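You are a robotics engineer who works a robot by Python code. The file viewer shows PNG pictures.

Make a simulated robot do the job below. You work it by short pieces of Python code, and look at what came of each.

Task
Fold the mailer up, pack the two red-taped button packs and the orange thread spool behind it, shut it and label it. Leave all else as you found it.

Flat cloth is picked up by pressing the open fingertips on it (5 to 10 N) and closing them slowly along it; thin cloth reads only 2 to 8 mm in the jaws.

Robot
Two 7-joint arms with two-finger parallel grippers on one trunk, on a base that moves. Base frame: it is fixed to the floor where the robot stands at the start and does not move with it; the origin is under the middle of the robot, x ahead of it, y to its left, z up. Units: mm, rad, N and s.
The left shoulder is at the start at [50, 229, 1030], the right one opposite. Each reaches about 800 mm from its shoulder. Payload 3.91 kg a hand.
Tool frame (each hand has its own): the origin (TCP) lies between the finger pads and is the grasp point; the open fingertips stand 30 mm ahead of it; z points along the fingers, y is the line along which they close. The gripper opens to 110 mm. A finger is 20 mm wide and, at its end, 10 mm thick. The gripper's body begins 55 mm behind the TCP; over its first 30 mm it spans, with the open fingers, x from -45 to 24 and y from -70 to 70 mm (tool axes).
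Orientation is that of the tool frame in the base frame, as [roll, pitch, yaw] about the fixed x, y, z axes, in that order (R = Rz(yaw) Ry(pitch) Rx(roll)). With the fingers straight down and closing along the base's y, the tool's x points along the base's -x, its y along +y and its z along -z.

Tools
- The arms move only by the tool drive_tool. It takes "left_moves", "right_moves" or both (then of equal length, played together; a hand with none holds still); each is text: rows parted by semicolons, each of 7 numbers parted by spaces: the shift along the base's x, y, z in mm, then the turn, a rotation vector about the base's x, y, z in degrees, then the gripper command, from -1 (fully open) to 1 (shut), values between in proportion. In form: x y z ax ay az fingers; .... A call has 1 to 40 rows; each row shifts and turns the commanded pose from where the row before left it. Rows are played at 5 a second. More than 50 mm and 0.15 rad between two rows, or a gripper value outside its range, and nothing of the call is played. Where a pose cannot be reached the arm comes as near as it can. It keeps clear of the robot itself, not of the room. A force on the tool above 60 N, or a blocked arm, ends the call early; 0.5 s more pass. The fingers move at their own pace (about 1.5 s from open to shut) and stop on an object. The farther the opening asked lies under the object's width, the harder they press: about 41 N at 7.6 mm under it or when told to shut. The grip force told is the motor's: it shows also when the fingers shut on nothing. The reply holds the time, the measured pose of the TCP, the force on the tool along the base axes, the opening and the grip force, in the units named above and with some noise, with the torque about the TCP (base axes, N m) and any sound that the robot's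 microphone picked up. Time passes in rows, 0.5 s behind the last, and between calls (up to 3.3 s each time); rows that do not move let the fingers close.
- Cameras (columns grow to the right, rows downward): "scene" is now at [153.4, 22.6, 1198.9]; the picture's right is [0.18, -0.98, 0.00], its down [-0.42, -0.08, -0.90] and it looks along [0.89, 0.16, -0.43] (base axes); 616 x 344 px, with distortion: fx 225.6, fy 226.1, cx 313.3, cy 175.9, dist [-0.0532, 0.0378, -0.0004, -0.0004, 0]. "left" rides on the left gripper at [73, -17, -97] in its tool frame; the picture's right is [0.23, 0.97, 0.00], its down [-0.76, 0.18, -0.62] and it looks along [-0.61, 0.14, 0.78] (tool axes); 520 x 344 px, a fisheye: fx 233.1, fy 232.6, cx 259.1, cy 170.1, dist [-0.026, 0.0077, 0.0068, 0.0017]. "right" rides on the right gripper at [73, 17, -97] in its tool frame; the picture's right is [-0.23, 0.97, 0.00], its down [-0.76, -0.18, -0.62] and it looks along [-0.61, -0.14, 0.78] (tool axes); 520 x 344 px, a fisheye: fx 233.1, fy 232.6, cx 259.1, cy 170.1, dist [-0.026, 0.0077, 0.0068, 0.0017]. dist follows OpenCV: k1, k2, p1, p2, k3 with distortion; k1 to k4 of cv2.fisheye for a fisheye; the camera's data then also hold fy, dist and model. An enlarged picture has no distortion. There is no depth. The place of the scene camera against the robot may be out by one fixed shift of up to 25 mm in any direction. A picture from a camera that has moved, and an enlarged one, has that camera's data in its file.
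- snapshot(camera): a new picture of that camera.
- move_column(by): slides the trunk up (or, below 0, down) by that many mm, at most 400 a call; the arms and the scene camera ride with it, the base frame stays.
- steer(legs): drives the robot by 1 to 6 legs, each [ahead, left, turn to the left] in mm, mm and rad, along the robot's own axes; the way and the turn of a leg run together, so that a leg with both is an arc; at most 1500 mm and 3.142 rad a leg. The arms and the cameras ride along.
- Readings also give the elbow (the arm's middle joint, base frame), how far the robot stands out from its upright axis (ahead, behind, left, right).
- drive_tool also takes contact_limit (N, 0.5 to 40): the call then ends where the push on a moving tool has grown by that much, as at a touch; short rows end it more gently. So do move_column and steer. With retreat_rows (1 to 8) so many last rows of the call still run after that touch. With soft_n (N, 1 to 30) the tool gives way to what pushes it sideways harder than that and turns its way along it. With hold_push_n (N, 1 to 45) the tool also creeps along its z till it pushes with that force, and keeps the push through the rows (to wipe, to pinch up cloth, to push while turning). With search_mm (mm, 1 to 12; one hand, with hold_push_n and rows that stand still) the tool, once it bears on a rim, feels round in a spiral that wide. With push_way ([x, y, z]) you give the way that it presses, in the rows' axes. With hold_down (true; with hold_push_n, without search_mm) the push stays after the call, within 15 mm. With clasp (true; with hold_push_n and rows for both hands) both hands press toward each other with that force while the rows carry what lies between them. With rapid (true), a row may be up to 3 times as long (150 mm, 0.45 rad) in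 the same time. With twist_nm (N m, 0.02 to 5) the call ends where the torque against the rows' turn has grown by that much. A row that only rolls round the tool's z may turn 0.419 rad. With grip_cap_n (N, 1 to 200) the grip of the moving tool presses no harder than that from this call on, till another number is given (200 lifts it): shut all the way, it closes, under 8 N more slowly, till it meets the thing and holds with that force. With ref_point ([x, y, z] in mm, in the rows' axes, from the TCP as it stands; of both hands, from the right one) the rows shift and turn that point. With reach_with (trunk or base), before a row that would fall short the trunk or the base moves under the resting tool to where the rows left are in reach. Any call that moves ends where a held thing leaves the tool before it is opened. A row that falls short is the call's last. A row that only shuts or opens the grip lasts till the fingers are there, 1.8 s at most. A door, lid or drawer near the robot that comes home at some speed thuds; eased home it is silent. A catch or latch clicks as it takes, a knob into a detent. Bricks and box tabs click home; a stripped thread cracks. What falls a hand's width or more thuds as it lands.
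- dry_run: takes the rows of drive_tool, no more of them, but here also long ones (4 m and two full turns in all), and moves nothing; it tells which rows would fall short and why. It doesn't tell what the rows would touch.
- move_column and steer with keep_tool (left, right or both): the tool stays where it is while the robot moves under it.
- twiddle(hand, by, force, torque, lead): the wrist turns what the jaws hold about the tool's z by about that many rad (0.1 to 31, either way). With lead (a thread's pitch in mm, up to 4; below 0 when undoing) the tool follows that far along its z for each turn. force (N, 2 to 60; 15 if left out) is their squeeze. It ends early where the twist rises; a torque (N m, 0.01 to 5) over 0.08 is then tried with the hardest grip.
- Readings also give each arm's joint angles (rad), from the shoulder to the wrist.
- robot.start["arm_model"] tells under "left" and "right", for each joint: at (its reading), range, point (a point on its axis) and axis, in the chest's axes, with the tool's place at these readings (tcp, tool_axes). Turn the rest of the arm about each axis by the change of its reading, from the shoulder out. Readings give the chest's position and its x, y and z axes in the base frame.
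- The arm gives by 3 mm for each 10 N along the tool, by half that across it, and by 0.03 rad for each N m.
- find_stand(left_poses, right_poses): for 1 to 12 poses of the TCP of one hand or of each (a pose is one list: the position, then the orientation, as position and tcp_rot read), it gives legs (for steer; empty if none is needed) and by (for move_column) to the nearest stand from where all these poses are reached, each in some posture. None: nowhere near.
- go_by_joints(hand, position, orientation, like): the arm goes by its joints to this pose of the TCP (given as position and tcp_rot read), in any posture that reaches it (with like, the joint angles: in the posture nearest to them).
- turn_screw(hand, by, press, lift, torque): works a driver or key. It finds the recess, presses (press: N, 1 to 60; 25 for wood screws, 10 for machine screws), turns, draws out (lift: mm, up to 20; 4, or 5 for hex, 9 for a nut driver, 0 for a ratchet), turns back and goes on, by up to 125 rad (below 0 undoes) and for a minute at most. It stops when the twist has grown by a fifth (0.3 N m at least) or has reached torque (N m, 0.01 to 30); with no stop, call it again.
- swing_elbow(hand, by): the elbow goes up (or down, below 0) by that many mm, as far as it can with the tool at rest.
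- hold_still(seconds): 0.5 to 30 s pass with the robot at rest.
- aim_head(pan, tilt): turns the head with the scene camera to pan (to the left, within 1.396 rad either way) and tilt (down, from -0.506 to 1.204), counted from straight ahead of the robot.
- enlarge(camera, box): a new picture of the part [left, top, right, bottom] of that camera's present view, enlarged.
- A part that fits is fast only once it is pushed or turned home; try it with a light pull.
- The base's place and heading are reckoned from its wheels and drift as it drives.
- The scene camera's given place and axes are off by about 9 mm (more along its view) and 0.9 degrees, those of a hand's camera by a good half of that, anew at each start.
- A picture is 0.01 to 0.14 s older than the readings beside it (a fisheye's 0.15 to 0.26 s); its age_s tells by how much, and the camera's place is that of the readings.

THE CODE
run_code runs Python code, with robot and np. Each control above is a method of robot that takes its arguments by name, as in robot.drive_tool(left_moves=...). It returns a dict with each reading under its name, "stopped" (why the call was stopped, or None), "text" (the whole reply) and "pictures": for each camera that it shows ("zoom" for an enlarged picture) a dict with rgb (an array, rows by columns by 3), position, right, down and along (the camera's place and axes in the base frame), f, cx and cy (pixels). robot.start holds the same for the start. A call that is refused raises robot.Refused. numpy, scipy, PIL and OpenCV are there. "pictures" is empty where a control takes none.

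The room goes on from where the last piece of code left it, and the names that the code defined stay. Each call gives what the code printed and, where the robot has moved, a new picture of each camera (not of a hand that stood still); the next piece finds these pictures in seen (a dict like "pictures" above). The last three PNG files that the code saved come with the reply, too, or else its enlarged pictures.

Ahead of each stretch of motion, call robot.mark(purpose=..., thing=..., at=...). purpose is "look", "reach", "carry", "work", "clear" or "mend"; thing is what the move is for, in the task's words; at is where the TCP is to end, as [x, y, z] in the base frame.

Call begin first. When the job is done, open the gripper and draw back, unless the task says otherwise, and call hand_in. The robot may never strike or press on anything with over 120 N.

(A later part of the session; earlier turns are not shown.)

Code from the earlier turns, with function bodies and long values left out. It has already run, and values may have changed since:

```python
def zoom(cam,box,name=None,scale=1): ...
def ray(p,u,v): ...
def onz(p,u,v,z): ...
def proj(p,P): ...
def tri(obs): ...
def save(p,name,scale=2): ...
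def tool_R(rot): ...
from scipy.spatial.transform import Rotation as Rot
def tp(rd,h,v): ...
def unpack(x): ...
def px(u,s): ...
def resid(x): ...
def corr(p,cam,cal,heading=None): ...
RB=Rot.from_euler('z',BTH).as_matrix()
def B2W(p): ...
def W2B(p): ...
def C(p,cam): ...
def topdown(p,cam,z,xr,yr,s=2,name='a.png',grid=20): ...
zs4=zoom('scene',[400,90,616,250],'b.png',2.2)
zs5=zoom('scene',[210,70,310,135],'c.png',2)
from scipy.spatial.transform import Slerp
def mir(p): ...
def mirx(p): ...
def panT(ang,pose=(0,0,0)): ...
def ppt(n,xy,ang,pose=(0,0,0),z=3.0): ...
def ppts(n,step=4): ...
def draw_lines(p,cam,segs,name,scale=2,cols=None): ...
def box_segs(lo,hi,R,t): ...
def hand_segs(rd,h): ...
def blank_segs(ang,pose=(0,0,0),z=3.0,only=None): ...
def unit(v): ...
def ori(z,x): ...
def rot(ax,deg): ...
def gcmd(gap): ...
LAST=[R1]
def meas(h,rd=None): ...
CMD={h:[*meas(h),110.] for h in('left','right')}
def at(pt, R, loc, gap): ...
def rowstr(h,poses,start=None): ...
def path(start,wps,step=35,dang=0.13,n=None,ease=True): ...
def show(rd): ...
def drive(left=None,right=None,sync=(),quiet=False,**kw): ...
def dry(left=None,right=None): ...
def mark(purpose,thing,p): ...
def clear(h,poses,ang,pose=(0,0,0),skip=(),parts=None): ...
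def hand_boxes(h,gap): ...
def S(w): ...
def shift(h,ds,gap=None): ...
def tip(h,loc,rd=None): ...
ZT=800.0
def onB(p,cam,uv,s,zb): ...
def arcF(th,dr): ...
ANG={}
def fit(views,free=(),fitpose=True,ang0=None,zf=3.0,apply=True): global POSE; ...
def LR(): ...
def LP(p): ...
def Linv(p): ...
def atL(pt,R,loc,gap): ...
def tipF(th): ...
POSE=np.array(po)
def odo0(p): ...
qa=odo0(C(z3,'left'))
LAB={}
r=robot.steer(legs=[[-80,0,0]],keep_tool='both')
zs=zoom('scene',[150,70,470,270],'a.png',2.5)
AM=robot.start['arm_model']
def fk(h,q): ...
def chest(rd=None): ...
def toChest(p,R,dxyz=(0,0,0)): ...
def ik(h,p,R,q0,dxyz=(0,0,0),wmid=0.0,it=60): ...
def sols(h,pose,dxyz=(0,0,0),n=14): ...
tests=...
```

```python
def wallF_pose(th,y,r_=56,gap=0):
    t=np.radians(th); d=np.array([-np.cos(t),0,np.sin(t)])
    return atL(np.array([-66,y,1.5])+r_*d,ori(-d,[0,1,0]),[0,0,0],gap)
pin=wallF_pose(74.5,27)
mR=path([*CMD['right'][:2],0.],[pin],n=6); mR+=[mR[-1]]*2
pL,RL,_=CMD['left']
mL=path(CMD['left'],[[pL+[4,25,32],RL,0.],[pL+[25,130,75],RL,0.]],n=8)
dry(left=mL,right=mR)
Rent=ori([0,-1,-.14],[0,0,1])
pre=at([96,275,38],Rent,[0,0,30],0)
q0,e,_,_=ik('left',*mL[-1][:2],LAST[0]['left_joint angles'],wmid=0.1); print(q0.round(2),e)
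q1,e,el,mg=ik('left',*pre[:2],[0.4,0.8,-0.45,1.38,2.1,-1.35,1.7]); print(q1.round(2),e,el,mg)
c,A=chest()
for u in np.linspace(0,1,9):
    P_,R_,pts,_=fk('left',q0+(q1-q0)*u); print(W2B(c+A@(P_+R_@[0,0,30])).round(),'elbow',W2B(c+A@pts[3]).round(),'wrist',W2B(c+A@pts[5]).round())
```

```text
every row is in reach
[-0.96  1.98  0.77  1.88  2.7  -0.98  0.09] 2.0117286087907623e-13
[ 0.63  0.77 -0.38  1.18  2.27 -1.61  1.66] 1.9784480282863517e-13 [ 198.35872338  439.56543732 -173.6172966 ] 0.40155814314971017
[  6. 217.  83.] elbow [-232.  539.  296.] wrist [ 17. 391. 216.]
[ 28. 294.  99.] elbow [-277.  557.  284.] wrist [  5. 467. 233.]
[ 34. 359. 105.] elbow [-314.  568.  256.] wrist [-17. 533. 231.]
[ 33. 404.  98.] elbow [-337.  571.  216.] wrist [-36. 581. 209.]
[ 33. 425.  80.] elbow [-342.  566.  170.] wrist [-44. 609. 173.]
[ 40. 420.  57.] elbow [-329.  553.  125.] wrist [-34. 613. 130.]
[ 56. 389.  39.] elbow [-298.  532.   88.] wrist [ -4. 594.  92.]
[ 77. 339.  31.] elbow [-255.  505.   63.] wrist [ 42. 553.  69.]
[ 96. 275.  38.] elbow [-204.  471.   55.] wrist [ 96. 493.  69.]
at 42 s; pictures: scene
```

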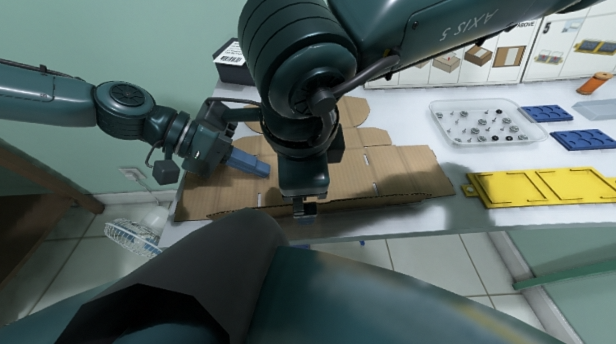

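```python
mL=[CMD['left']]*3+path(CMD['left'],[[pL+[3,22,30],RL,0.]],n=5)
q0,e,_,_=ik('left',*mL[-1][:2],LAST[0]['left_joint angles']); print(q0.round(2),e)
pre=at([96,280,42],Rent,[0,0,30],0)
q1,e,el,mg=ik('left',*pre[:2],[0.5,0.8,-0.55,1.38,2.2,-1.35,1.7]); print(q1.round(2),e,el,mg)
for u in np.linspace(0,1,7):
    P_,R_,pts,_=fk('left',q0+(q1-q0)*u); print(W2B(c+A@(P_+R_@[0,0,30])).round(),'cam',W2B(c+A@(P_+R_@[85,-17,-105])).round())
mark('reach','mailer front wall',pin[0])
r=drive(left=mL,right=mR)
def eul(R): return [float(v) for v in Rot.from_matrix(RB@R).as_euler('xyz')]
def gobj(h,pose,like=None):
    kw={} if like is None else dict(like=[float(v) for v in like])
    rd=robot.go_by_joints(hand=h,position=[float(v) for v in B2W(pose[0])],orientation=eul(pose[1]),**kw)
    LAST[0]=rd; CMD[h]=[pose[0].copy(),pose[1].copy(),CMD[h][2]]; show(rd); return rd
mark('reach','mailer lid',pre[0])
r=gobj('left',pre,q1)
```

```text
[-1.06  2.26  0.73  2.04  2.83 -0.55  0.05] 2.273612864423879e-13
[ 0.66  0.82 -0.46  1.17  2.34 -1.58  1.63] 3.3151740735303995e-13 [ 197.82155557  448.99287089 -161.99655821] 0.42318535217396236
[-16. 109.  38.] cam [-95. 212. 133.]
[ 51. 236.  79.] cam [-51. 303. 183.]
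[ 67. 346. 104.] cam [-39. 392. 216.]
[ 60. 411.  96.] cam [-34. 461. 215.]
[ 61. 417.  66.] cam [-12. 494. 187.]
[ 76. 367.  41.] cam [ 41. 476. 154.]
[ 96. 280.  42.] cam [113. 402. 145.]
t=44.2 stopped=None
left p=[-16.8 131.5  51.2] err=[-2.1 -1.  -4.6] aerr=[0.5 0.1 0.2] gap=0.0 gf=31.6 F=[ 0.2  0.5 -0.5] T=[-0.01  0.02  0.03] q=[-1.06  2.27  0.73  2.05  2.82 -0.53  0.07]
right p=[-117.7   19.4   54.9] err=[ 0.8 -2.6 -0.6] aerr=[0.2 0.1 0. ] gap=2.3 gf=41.1 F=[0.9 0.8 3.4] T=[-0.   -0.1  -0.01] q=[ 1.8   0.25 -1.7   2.31 -1.7   1.48  0.45]
left joints allow a turn about the tool's z of: [3.142, -2.967]
right joints allow a turn about the tool's z of: [2.618, -3.491]
stops so far: 1
chest z 1028.4
t=48.0 stopped=None
left p=[ 96.1 310.3  45.3] err=[ 0.1  0.6 -0.9] aerr=[ 0.1  0.3 -0.1] gap=0.0 gf=31.1 F=[-0.7 -0.   0.2] T=[ 0.    0.01 -0.03] q=[ 0.66  0.83 -0.48  1.17  2.36 -1.57  1.63]
right p=[-118.3   19.3   54.9] err=[ 0.2 -2.7 -0.6] aerr=[0.2 0.1 0. ] gap=2.3 gf=40.6 F=[-0.4 -0.3  4.6] T=[ 0.03 -0.03 -0.06] q=[ 1.81  0.25 -1.71  2.31 -1.7   1.47  0.45]
stops so far: 1
chest z 1028.7
at 48 s; pictures: scene, right, left
```

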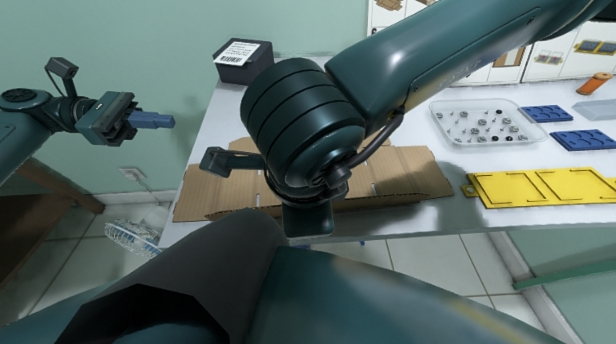

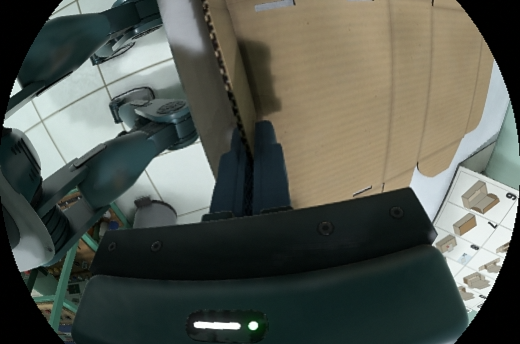

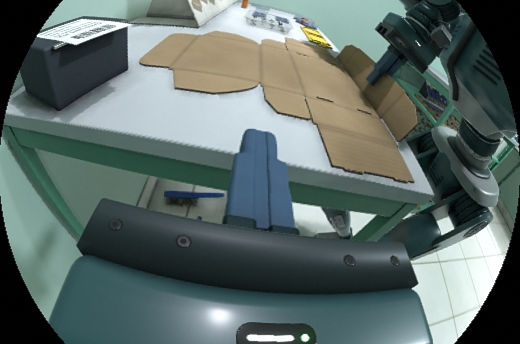

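```python
zl2=zoom('left',[10,10,140,120],'a.png',2.2)
zl3=zoom('left',[130,10,430,200],'b.png',2.6)
draw_lines(zl3,'left',blank_segs(ANG,POSE),'b.png',2.6)
zs6=zoom('scene',[195,30,295,95],'c.png',2)
```

```text
at 48 s; pictures: a.png, b.png, c.png
```

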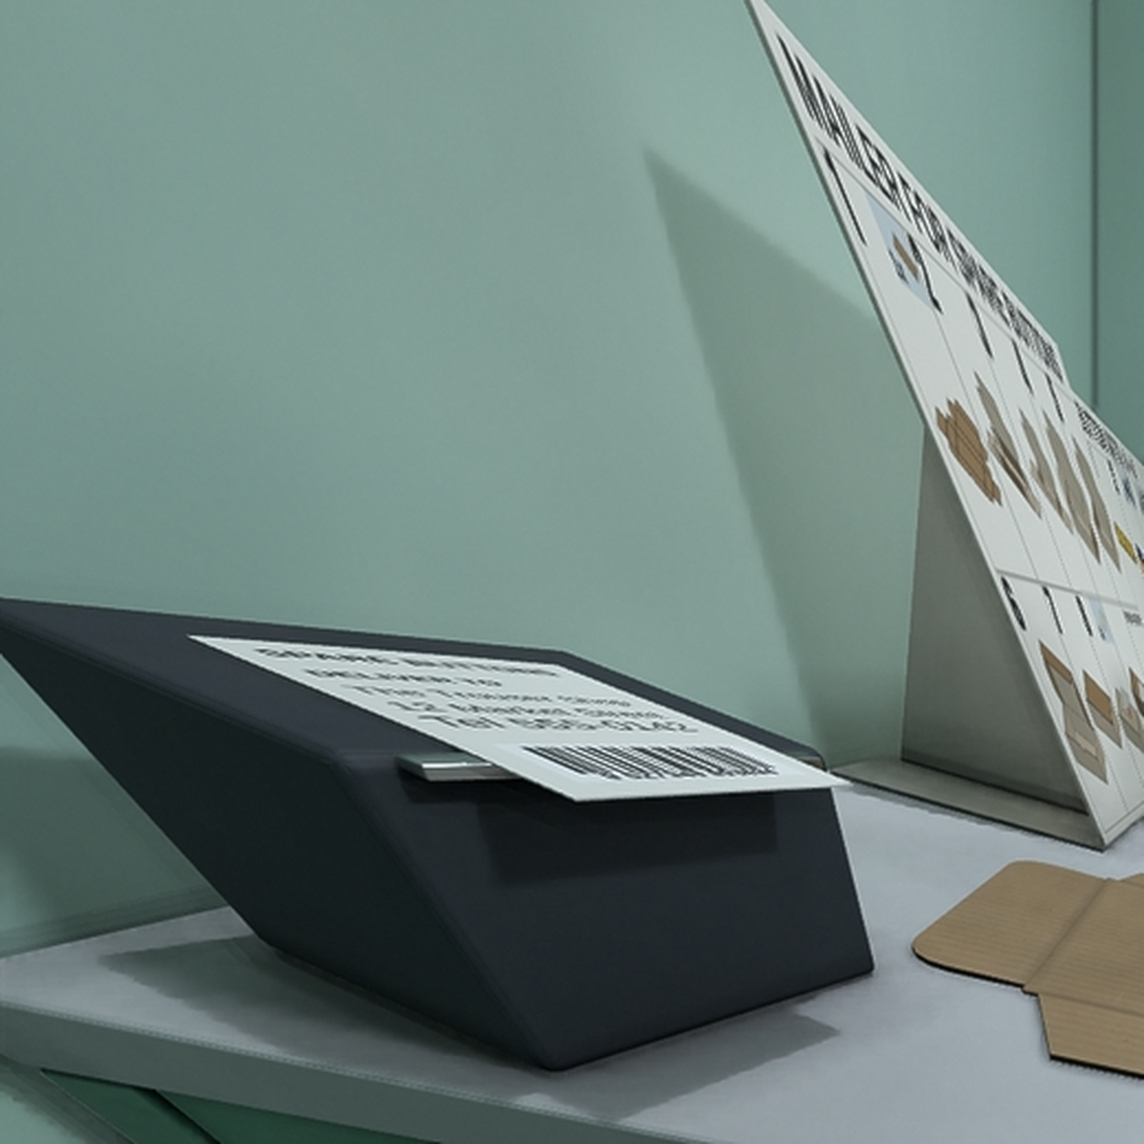

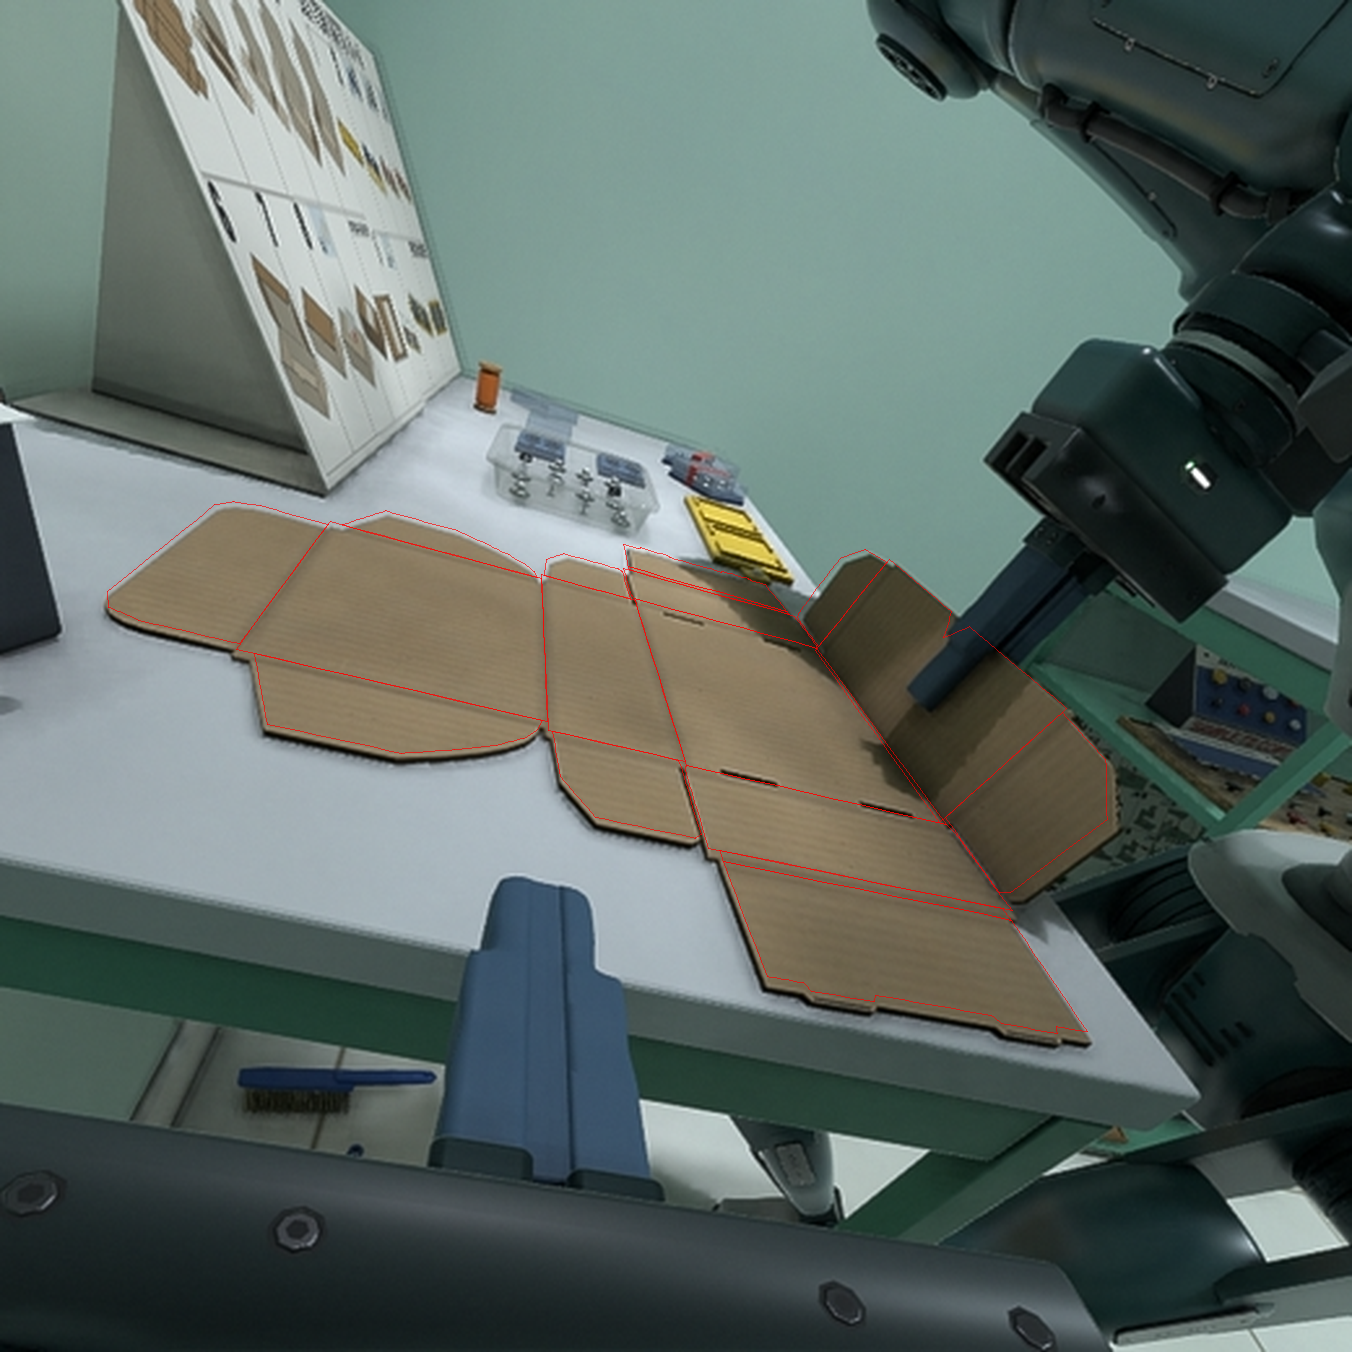

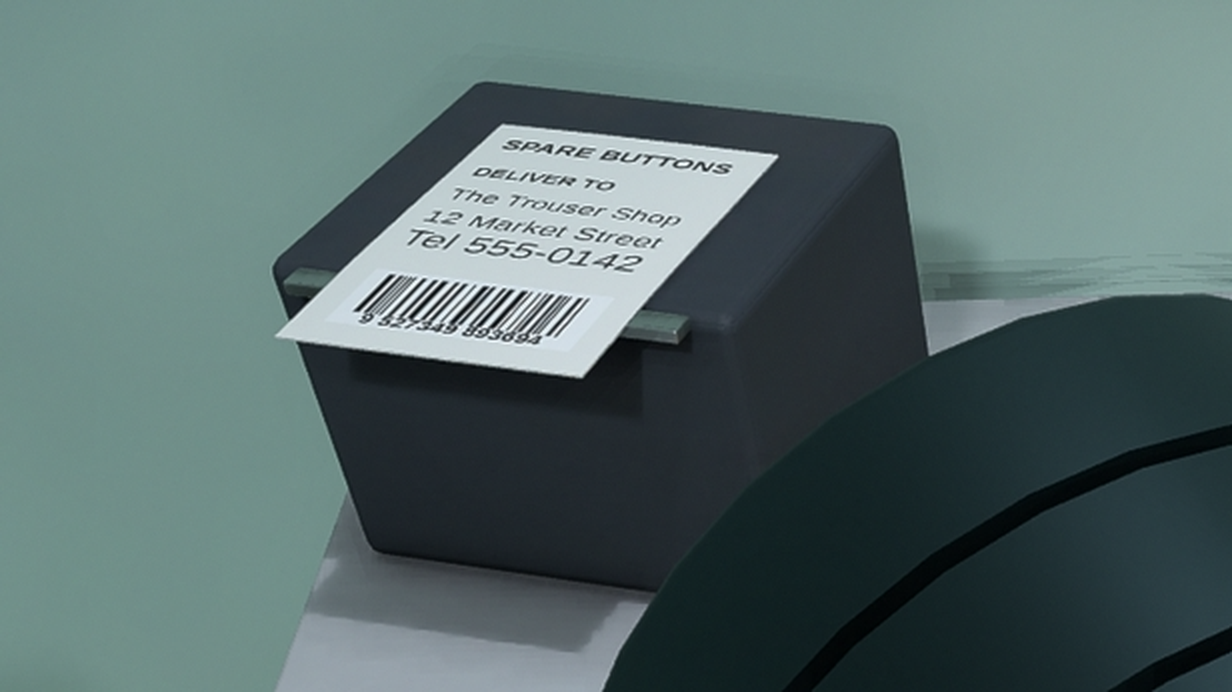

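```python
qa=C(zl2,'left');qb=C(zs6,'scene')
for k,a_,b_ in(('FL',(577,800),(274,336)),('FR',(852,783),(584,378)),('BR',(555,666),(778,155)),('BL',(190,636),(502,124)),('boxBFL',(553,1071),(373,552)),('barL',(425,771),(287,283))):
    X,res=tri([(qa,*px(a_,2.2)),(qb,*px(b_,2))]); LAB[k]=W2B(X); print(k,W2B(X).round(1),np.round(res,1))
print('edge',[onB(zl3,'left',uv,2.6,-2).round(1) for uv in((0,858),(460,945),(1195,1098))])
print('spool',W2B(tri([(C(zl3,'left'),*px((485,411),2.6)),(C(zs4,'scene'),*px((992,200),2.2))])[0]))
CMD['right'][:2]=meas('right')
def Tblank(pose,roll,yax=-200):
    Rz=rot([0,0,1],pose[2]); Rx=rot([1,0,0],roll); a=np.array([0,yax,0.])
    return Rz@Rx, Rz@(a-Rx@a)+[pose[0],pose[1],0]
R0_,t0_=Tblank(POSE,0); pR,RR,_=CMD['right']
grel=(R0_.T@(pR-t0_),R0_.T@RR)
def rpose(pose,roll,dz=0):
    R_,t_=Tblank(pose,roll); return [R_@grel[0]+t_+[0,0,dz],R_@grel[1],0.]
PT=np.array([-60,68,0.])
mR=path(CMD['right'],[rpose(POSE+(PT-POSE)*[.55,.25,.5],5,1),rpose(PT,10,1)],n=9)
dry(right=mR)
```

```text
FL [271.2 225.9  73.4] [0.1 0.1]
FR [248.7 153.5  73.1] [0.3 0.3]
BR [355.8 119.5  73.8] [0.4 0.4]
BL [377.5 190.9  74.3] [0.3 0.3]
boxBFL [308.7 234.8   0.7] [0.4 0.4]
barL [298.6 229.   72.4] [0.4 0.4]
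edge [array([230.3, 248.8,  -2. ]), array([108.9, 247. ,  -2. ]), array([-145.5,  250.2,   -2. ])]
spool [ 184.79905979 -682.9743742     1.19211374]
every row is in reach
at 48 s; pictures: scene
```

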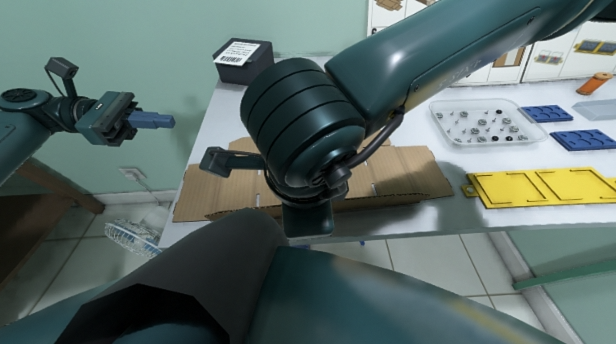

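```python
PT=np.array([-61,67,-0.5])
mR=path(CMD['right'],[rpose(POSE+(PT-POSE)*[.55,.25,.5],5,1),rpose(PT,10,1)],n=9)
mark('carry','mailer',mR[-1][0])
r=drive(right=mR)
z=zoom('left',[100,0,430,200],'b.png',2.2)
```

```text
t=50.1 stopped=None
left p=[ 96.1 310.5  45.2] err=[ 0.1  0.8 -1. ] aerr=[ 0.   0.2 -0.2] gap=0.0 gf=30.9 F=[-0.6 -0.3  0.5] T=[ 0.02 -0.02  0.02] q=[ 0.66  0.83 -0.48  1.18  2.36 -1.57  1.62]
right p=[-141.6   82.    93.4] err=[ 0.2  2.9 -0.6] aerr=[-0.3 -0.1 -0.2] gap=2.2 gf=40.7 F=[ 0.3 -0.1 -0.1] T=[-0.15 -0.02  0.02] q=[ 1.83  0.12 -1.57  2.26 -1.67  1.45  0.63]
right joints allow a turn about the tool's z of: [2.443, -1.222]
stops so far: 1
chest z 1028.7
at 50 s; pictures: scene, right, b.png
```

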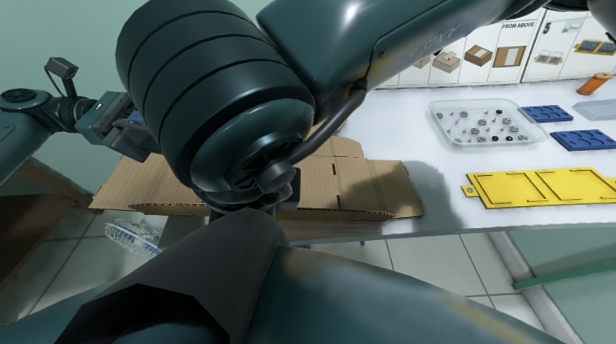

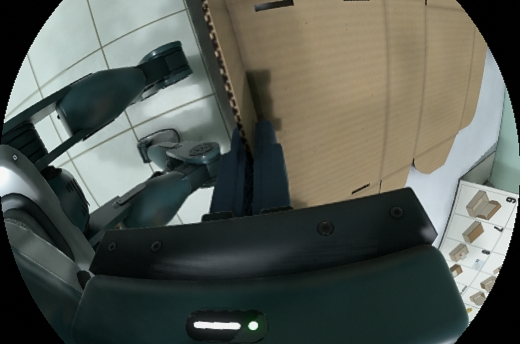

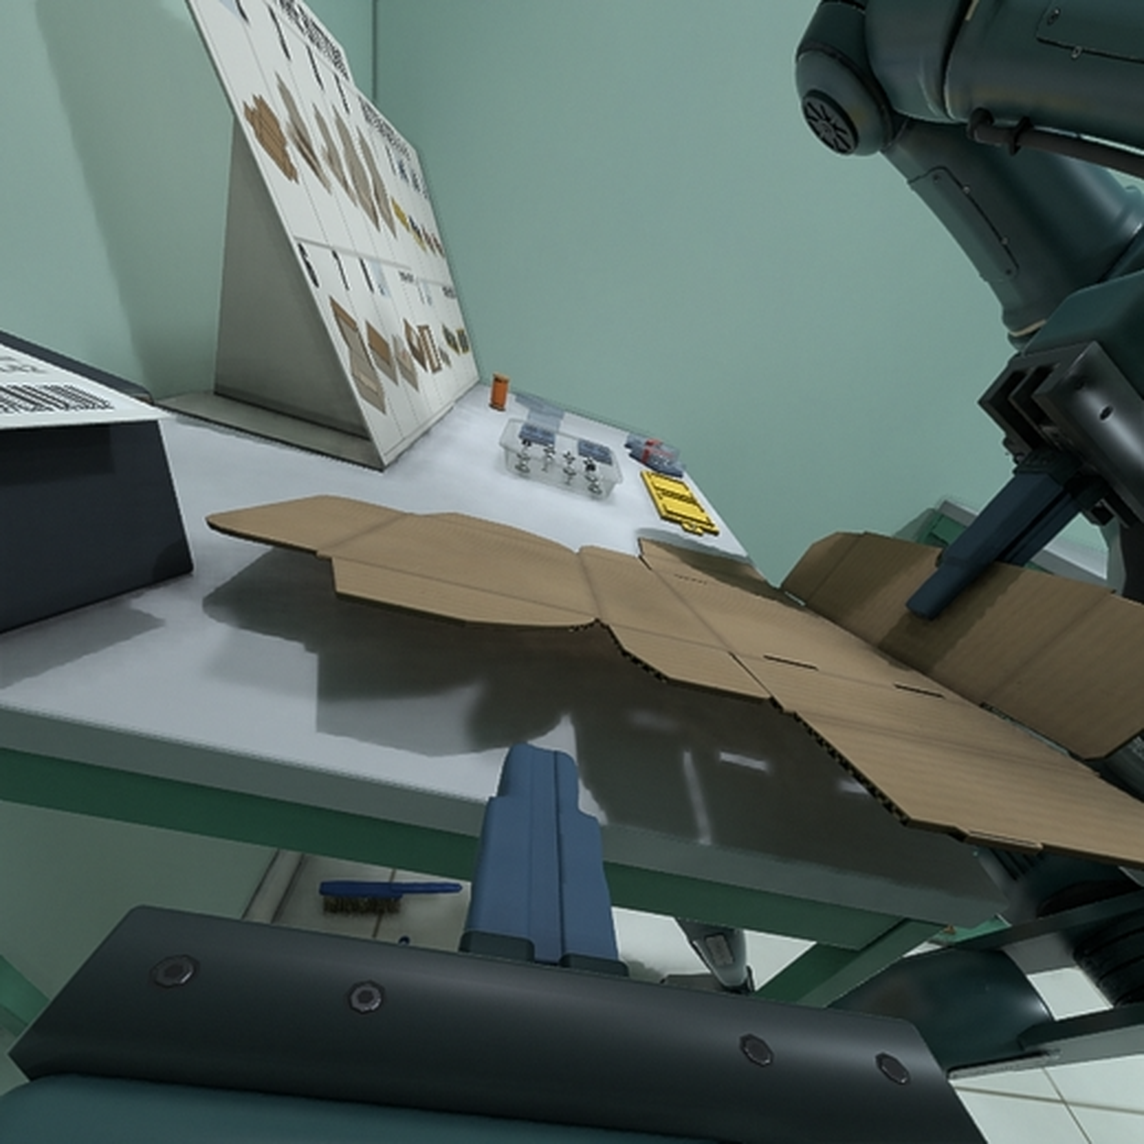

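```python
def onplane(p,cam,uv,s,axis,val):
    q=C(p,cam); o=W2B(q['position']); w=RB.T@ray(q,*px(uv,s)); return o+w*(val-o[axis])/w[axis]
print([onplane(z,'left',uv,2.2,1,y).round(1) for uv,y in(((463,624),214),((335,595),214),((597,622),163),((668,681),230))])
POSE=PT+[0,1.5,0]
TIP=[0,0,30]
ent=at([94,157,19],Rent,TIP,0)
mL=path(CMD['left'],[at([95,225,24],Rent,TIP,0),ent],step=30)
aH=np.radians(60)
RHR=ori([0,np.sin(aH),-np.cos(aH)],[-1,0,0]); LOWR=[0,-10,30]
down=rpose(PT,0,0); 
up=[down[0]+down[1]@[0,0,-48],down[1],34.]
hR=atL([-30,-86,14],RHR,LOWR,0)
Rm=Slerp([0,1],Rot.from_matrix([down[1],hR[1]]))
m_a=path(CMD['right'],[down],n=5)
m_b=[[down[0],down[1],34.]]*1
m_c=path([down[0],down[1],34.],[up,atL([-48,-5,78],LR().T@Rm(0.3).as_matrix(),TIP,15),atL([-28,-60,52],LR().T@Rm(0.75).as_matrix(),TIP,0),hR],step=30,dang=0.13)
print(len(m_c),clear('right',m_c[3:],ANG,POSE))
dry(right=m_a+m_b+m_c); dry(left=mL)
```

```text
[array([127.8, 214. ,  48.8]), array([173.9, 214. ,  47.8]), array([ 70.8, 163. ,  41.4]), array([ 51.3, 230. ,  54.3])]
18 [(np.float64(5.8), ('f-', 'F'), 1)]
right hand would fall short: row 16, 17, 18, 19, 20, 21, 22, 23 (row 16: joint 4 at its end (1 is at the shoulder); short by 12.0 mm and 0.105 rad; another posture of the arm reaches the last pose; with reach_with the robot looks for a place from which the rows are in reach)
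every row is in reach
at 50 s; pictures: scene
```

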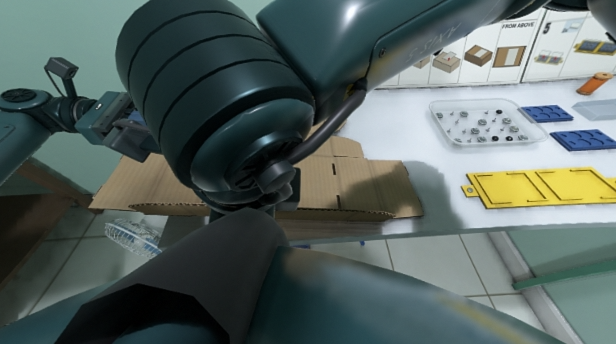

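```python
def otilt(side,fwd,az):
    # tool z: tilted by 'side' toward +y and 'fwd' toward +x; camera at azimuth az before the tilt
    return rot([1,0,0],side)@rot([0,1,0],-fwd)@ori([0,0,-1],[np.cos(np.radians(az)),np.sin(np.radians(az)),0])
def track(h,poses,q=None,wmid=0.1,pr=False):
    q=np.array(LAST[0][h+'_joint angles']) if q is None else q; out=[]
    for i,p in enumerate(poses):
        q,e,el,mg=ik(h,p[0],p[1],q,wmid=wmid,it=16); out.append((q,e,el,mg))
        if pr: print(i,q.round(2),round(e,1),el.round(),round(mg,2))
    return out
m_c=path([down[0],down[1],34.],[up,atL([-38,5,80],otilt(12,0,110),TIP,15),atL([-22,-45,62],otilt(38,-6,150),TIP,0),hR],step=30,dang=0.13)
print(len(m_c),clear('right',m_c[3:],ANG,POSE))
_=track('right',m_a+m_b+m_c,pr=True)
dry(right=m_a+m_b+m_c)
```

```text
20 []
0 [ 1.87  0.11 -1.6   2.25 -1.65  1.41  0.63] 0.0 [ 346. -244.   91.] 0.26
1 [ 1.9   0.07 -1.65  2.22 -1.63  1.39  0.63] 0.0 [ 345. -230.   99.] 0.29
2 [ 1.92  0.02 -1.69  2.19 -1.61  1.38  0.62] 0.0 [ 343. -216.  103.] 0.33
3 [ 1.92 -0.03 -1.72  2.15 -1.6   1.38  0.62] 0.0 [ 341. -201.  104.] 0.36
4 [ 1.93 -0.05 -1.74  2.13 -1.59  1.37  0.61] 0.0 [ 340. -195.  106.] 0.35
5 [ 1.94 -0.05 -1.74  2.13 -1.58  1.36  0.61] 0.0 [ 339. -194.  108.] 0.35
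6 [ 1.98 -0.05 -1.71  2.14 -1.54  1.37  0.61] 0.0 [ 335. -195.  119.] 0.36
7 [ 2.04 -0.03 -1.64  2.14 -1.45  1.4   0.59] 0.0 [ 327. -199.  138.] 0.37
8 [ 2.03  0.01 -1.63  2.15 -1.43  1.36  0.5 ] 0.0 [ 328. -214.  138.] 0.37
9 [ 1.99  0.11 -1.63  2.14 -1.42  1.32  0.32] 0.0 [ 334. -243.  126.] 0.37
10 [ 1.94  0.2  -1.63  2.11 -1.4   1.3   0.11] 0.0 [ 338. -272.  109.] 0.4
11 [ 1.88  0.28 -1.61  2.08 -1.36  1.28 -0.09] 0.0 [ 339. -296.   93.] 0.43
12 [ 1.85  0.35 -1.6   2.1  -1.36  1.25 -0.22] 0.0 [ 337. -316.   81.] 0.41
13 [ 1.81  0.42 -1.58  2.14 -1.4   1.21 -0.34] 0.0 [ 333. -336.   69.] 0.37
14 [ 1.76  0.49 -1.57  2.17 -1.42  1.17 -0.48] 0.0 [ 328. -357.   55.] 0.34
15 [ 1.71  0.56 -1.55  2.2  -1.44  1.13 -0.62] 0.0 [ 320. -378.   39.] 0.31
16 [ 1.66  0.63 -1.53  2.22 -1.44  1.1  -0.78] 0.0 [ 310. -397.   23.] 0.29
17 [ 1.59  0.7  -1.5   2.23 -1.43  1.06 -0.96] 0.0 [ 299. -414.    7.] 0.28
18 [ 1.53  0.76 -1.48  2.24 -1.4   1.03 -1.14] 0.0 [ 288. -429.   -8.] 0.28
19 [ 1.47  0.82 -1.45  2.25 -1.38  0.99 -1.31] 0.0 [ 275. -443.  -21.] 0.26
20 [ 1.4   0.89 -1.43  2.29 -1.42  0.93 -1.44] 0.0 [ 258. -457.  -33.] 0.23
21 [ 1.33  0.96 -1.41  2.32 -1.44  0.86 -1.58] 0.0 [ 240. -471.  -44.] 0.2
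22 [ 1.24  1.02 -1.39  2.33 -1.44  0.78 -1.76] 0.0 [ 220. -483.  -55.] 0.18
23 [ 1.15  1.08 -1.37  2.34 -1.42  0.7  -1.96] 0.0 [ 201. -493.  -64.] 0.17
24 [ 1.04  1.13 -1.34  2.34 -1.35  0.63 -2.2 ] 0.0 [ 182. -501.  -72.] 0.17
25 [ 0.98  1.14 -1.3   2.33 -1.31  0.62 -2.31] 0.0 [ 174. -503.  -78.] 0.18
every row is in reach
at 50 s; pictures: scene
```

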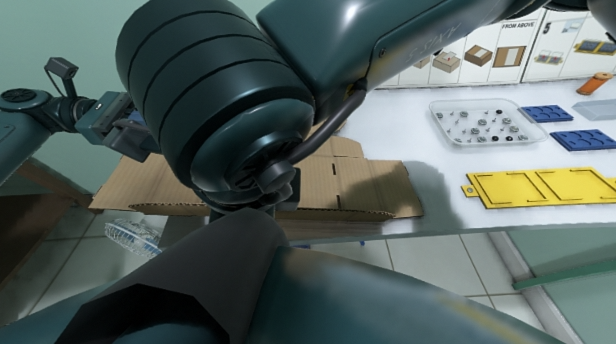

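```python
mark('reach','mailer lid',ent[0])
r=drive(left=mL,quiet=True); print(r['stopped'],r['left_ft_force'])
mark('carry','mailer',down[0])
r=drive(right=m_a+m_b)
mark('reach','mailer',hR[0])
r=drive(right=m_c)
zs=zoom('scene',[80,60,460,290],'a.png',2.5)
draw_lines(zs,'scene',blank_segs(ANG,POSE),'a.png',2.5)
```

```text
None [-1.7, 1.9, -0.3]
t=53.3 stopped=None
left p=[ 94.  186.3  23.3] err=[ 0.  -0.5  0.1] aerr=[ 0.2  0.2 -0. ] gap=0.0 gf=30.7 F=[ 0.   2.8 -0.1] T=[ 0.05 -0.   -0.02] q=[ 0.6   0.68 -0.55  1.4   2.23 -1.29  1.72]
right p=[-141.4   94.5   55.4] err=[0.3 2.6 0.5] aerr=[-0.1  0.2  0.2] gap=34.6 gf=0.1 F=[ 0.7  0.2 -0.5] T=[-0.02  0.01  0.03] q=[ 1.8  -0.04 -1.67  2.13 -1.65  1.5   0.61]
right joints allow a turn about the tool's z of: [2.443, -3.491]
stops so far: 1
chest z 1028.7
t=58.1 stopped=None
left p=[ 93.7 186.3  23.3] err=[-0.3 -0.5  0.1] aerr=[ 0.3  0.1 -0. ] gap=0.0 gf=31.1 F=[-0.3  2.5  0.1] T=[ 0.14 -0.03  0.01] q=[ 0.6   0.68 -0.55  1.4   2.23 -1.29  1.72]
right p=[-91.3 -35.8  43.5] err=[0.7 2.4 5.8] aerr=[-0.9 -1.6  0.2] gap=0.0 gf=14.9 F=[-1.7  4.7 14.4] T=[-0.87 -0.46  0.31] q=[ 0.98  1.13 -1.28  2.35 -1.37  0.63 -2.26]
right joints allow a turn about the tool's z of: [6.283, -0.698]
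stops so far: 1
chest z 1028.6
at 58 s; pictures: scene, right, left, a.png
```

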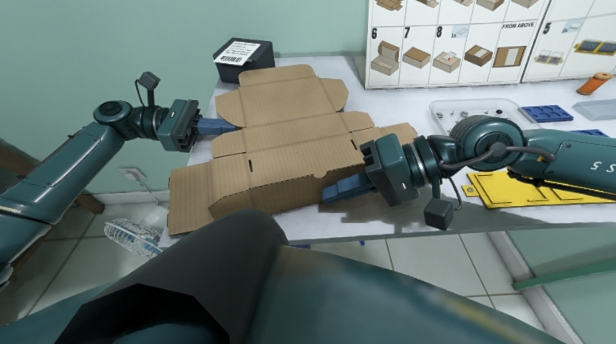

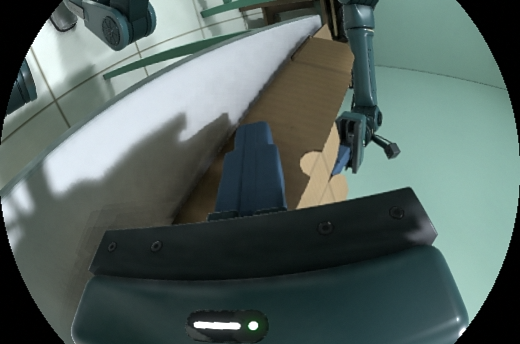

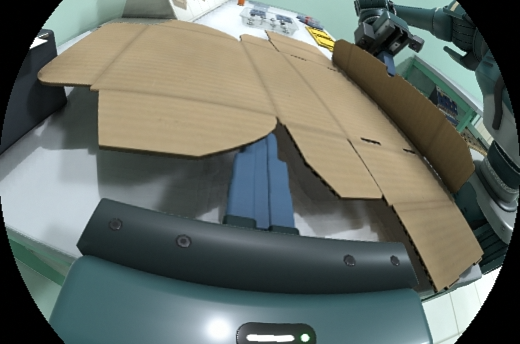

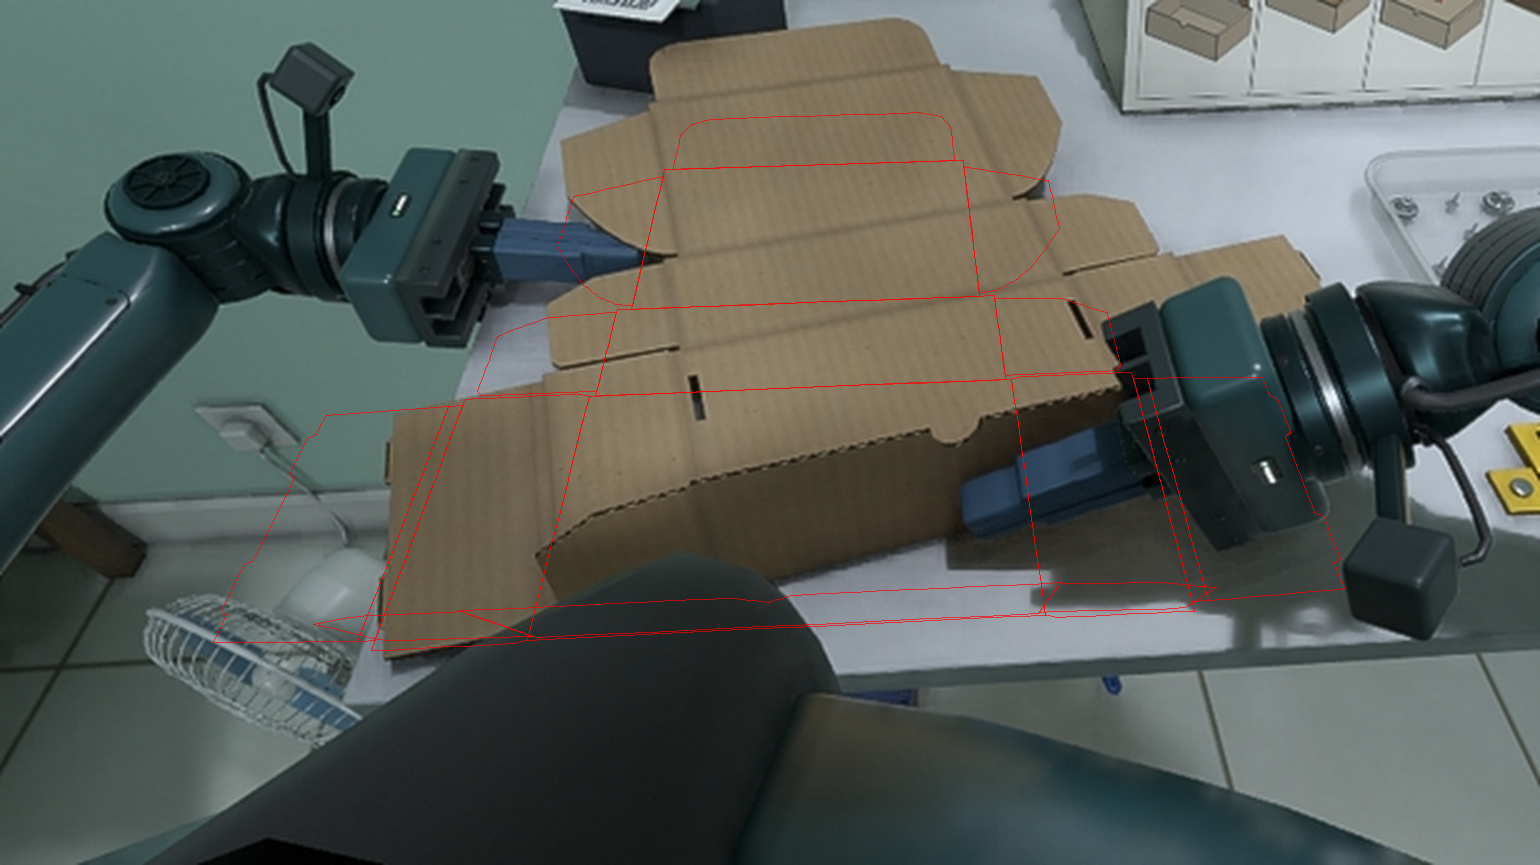

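```python
zl=zoom('left',[30,0,500,300],'a.png',2.6)
zr=zoom('right',[170,10,420,230],'b.png',2.2)
zs2=zoom('scene',[290,130,440,230],'c.png',2.2)
```

```text
at 58 s; pictures: a.png, b.png, c.png
```

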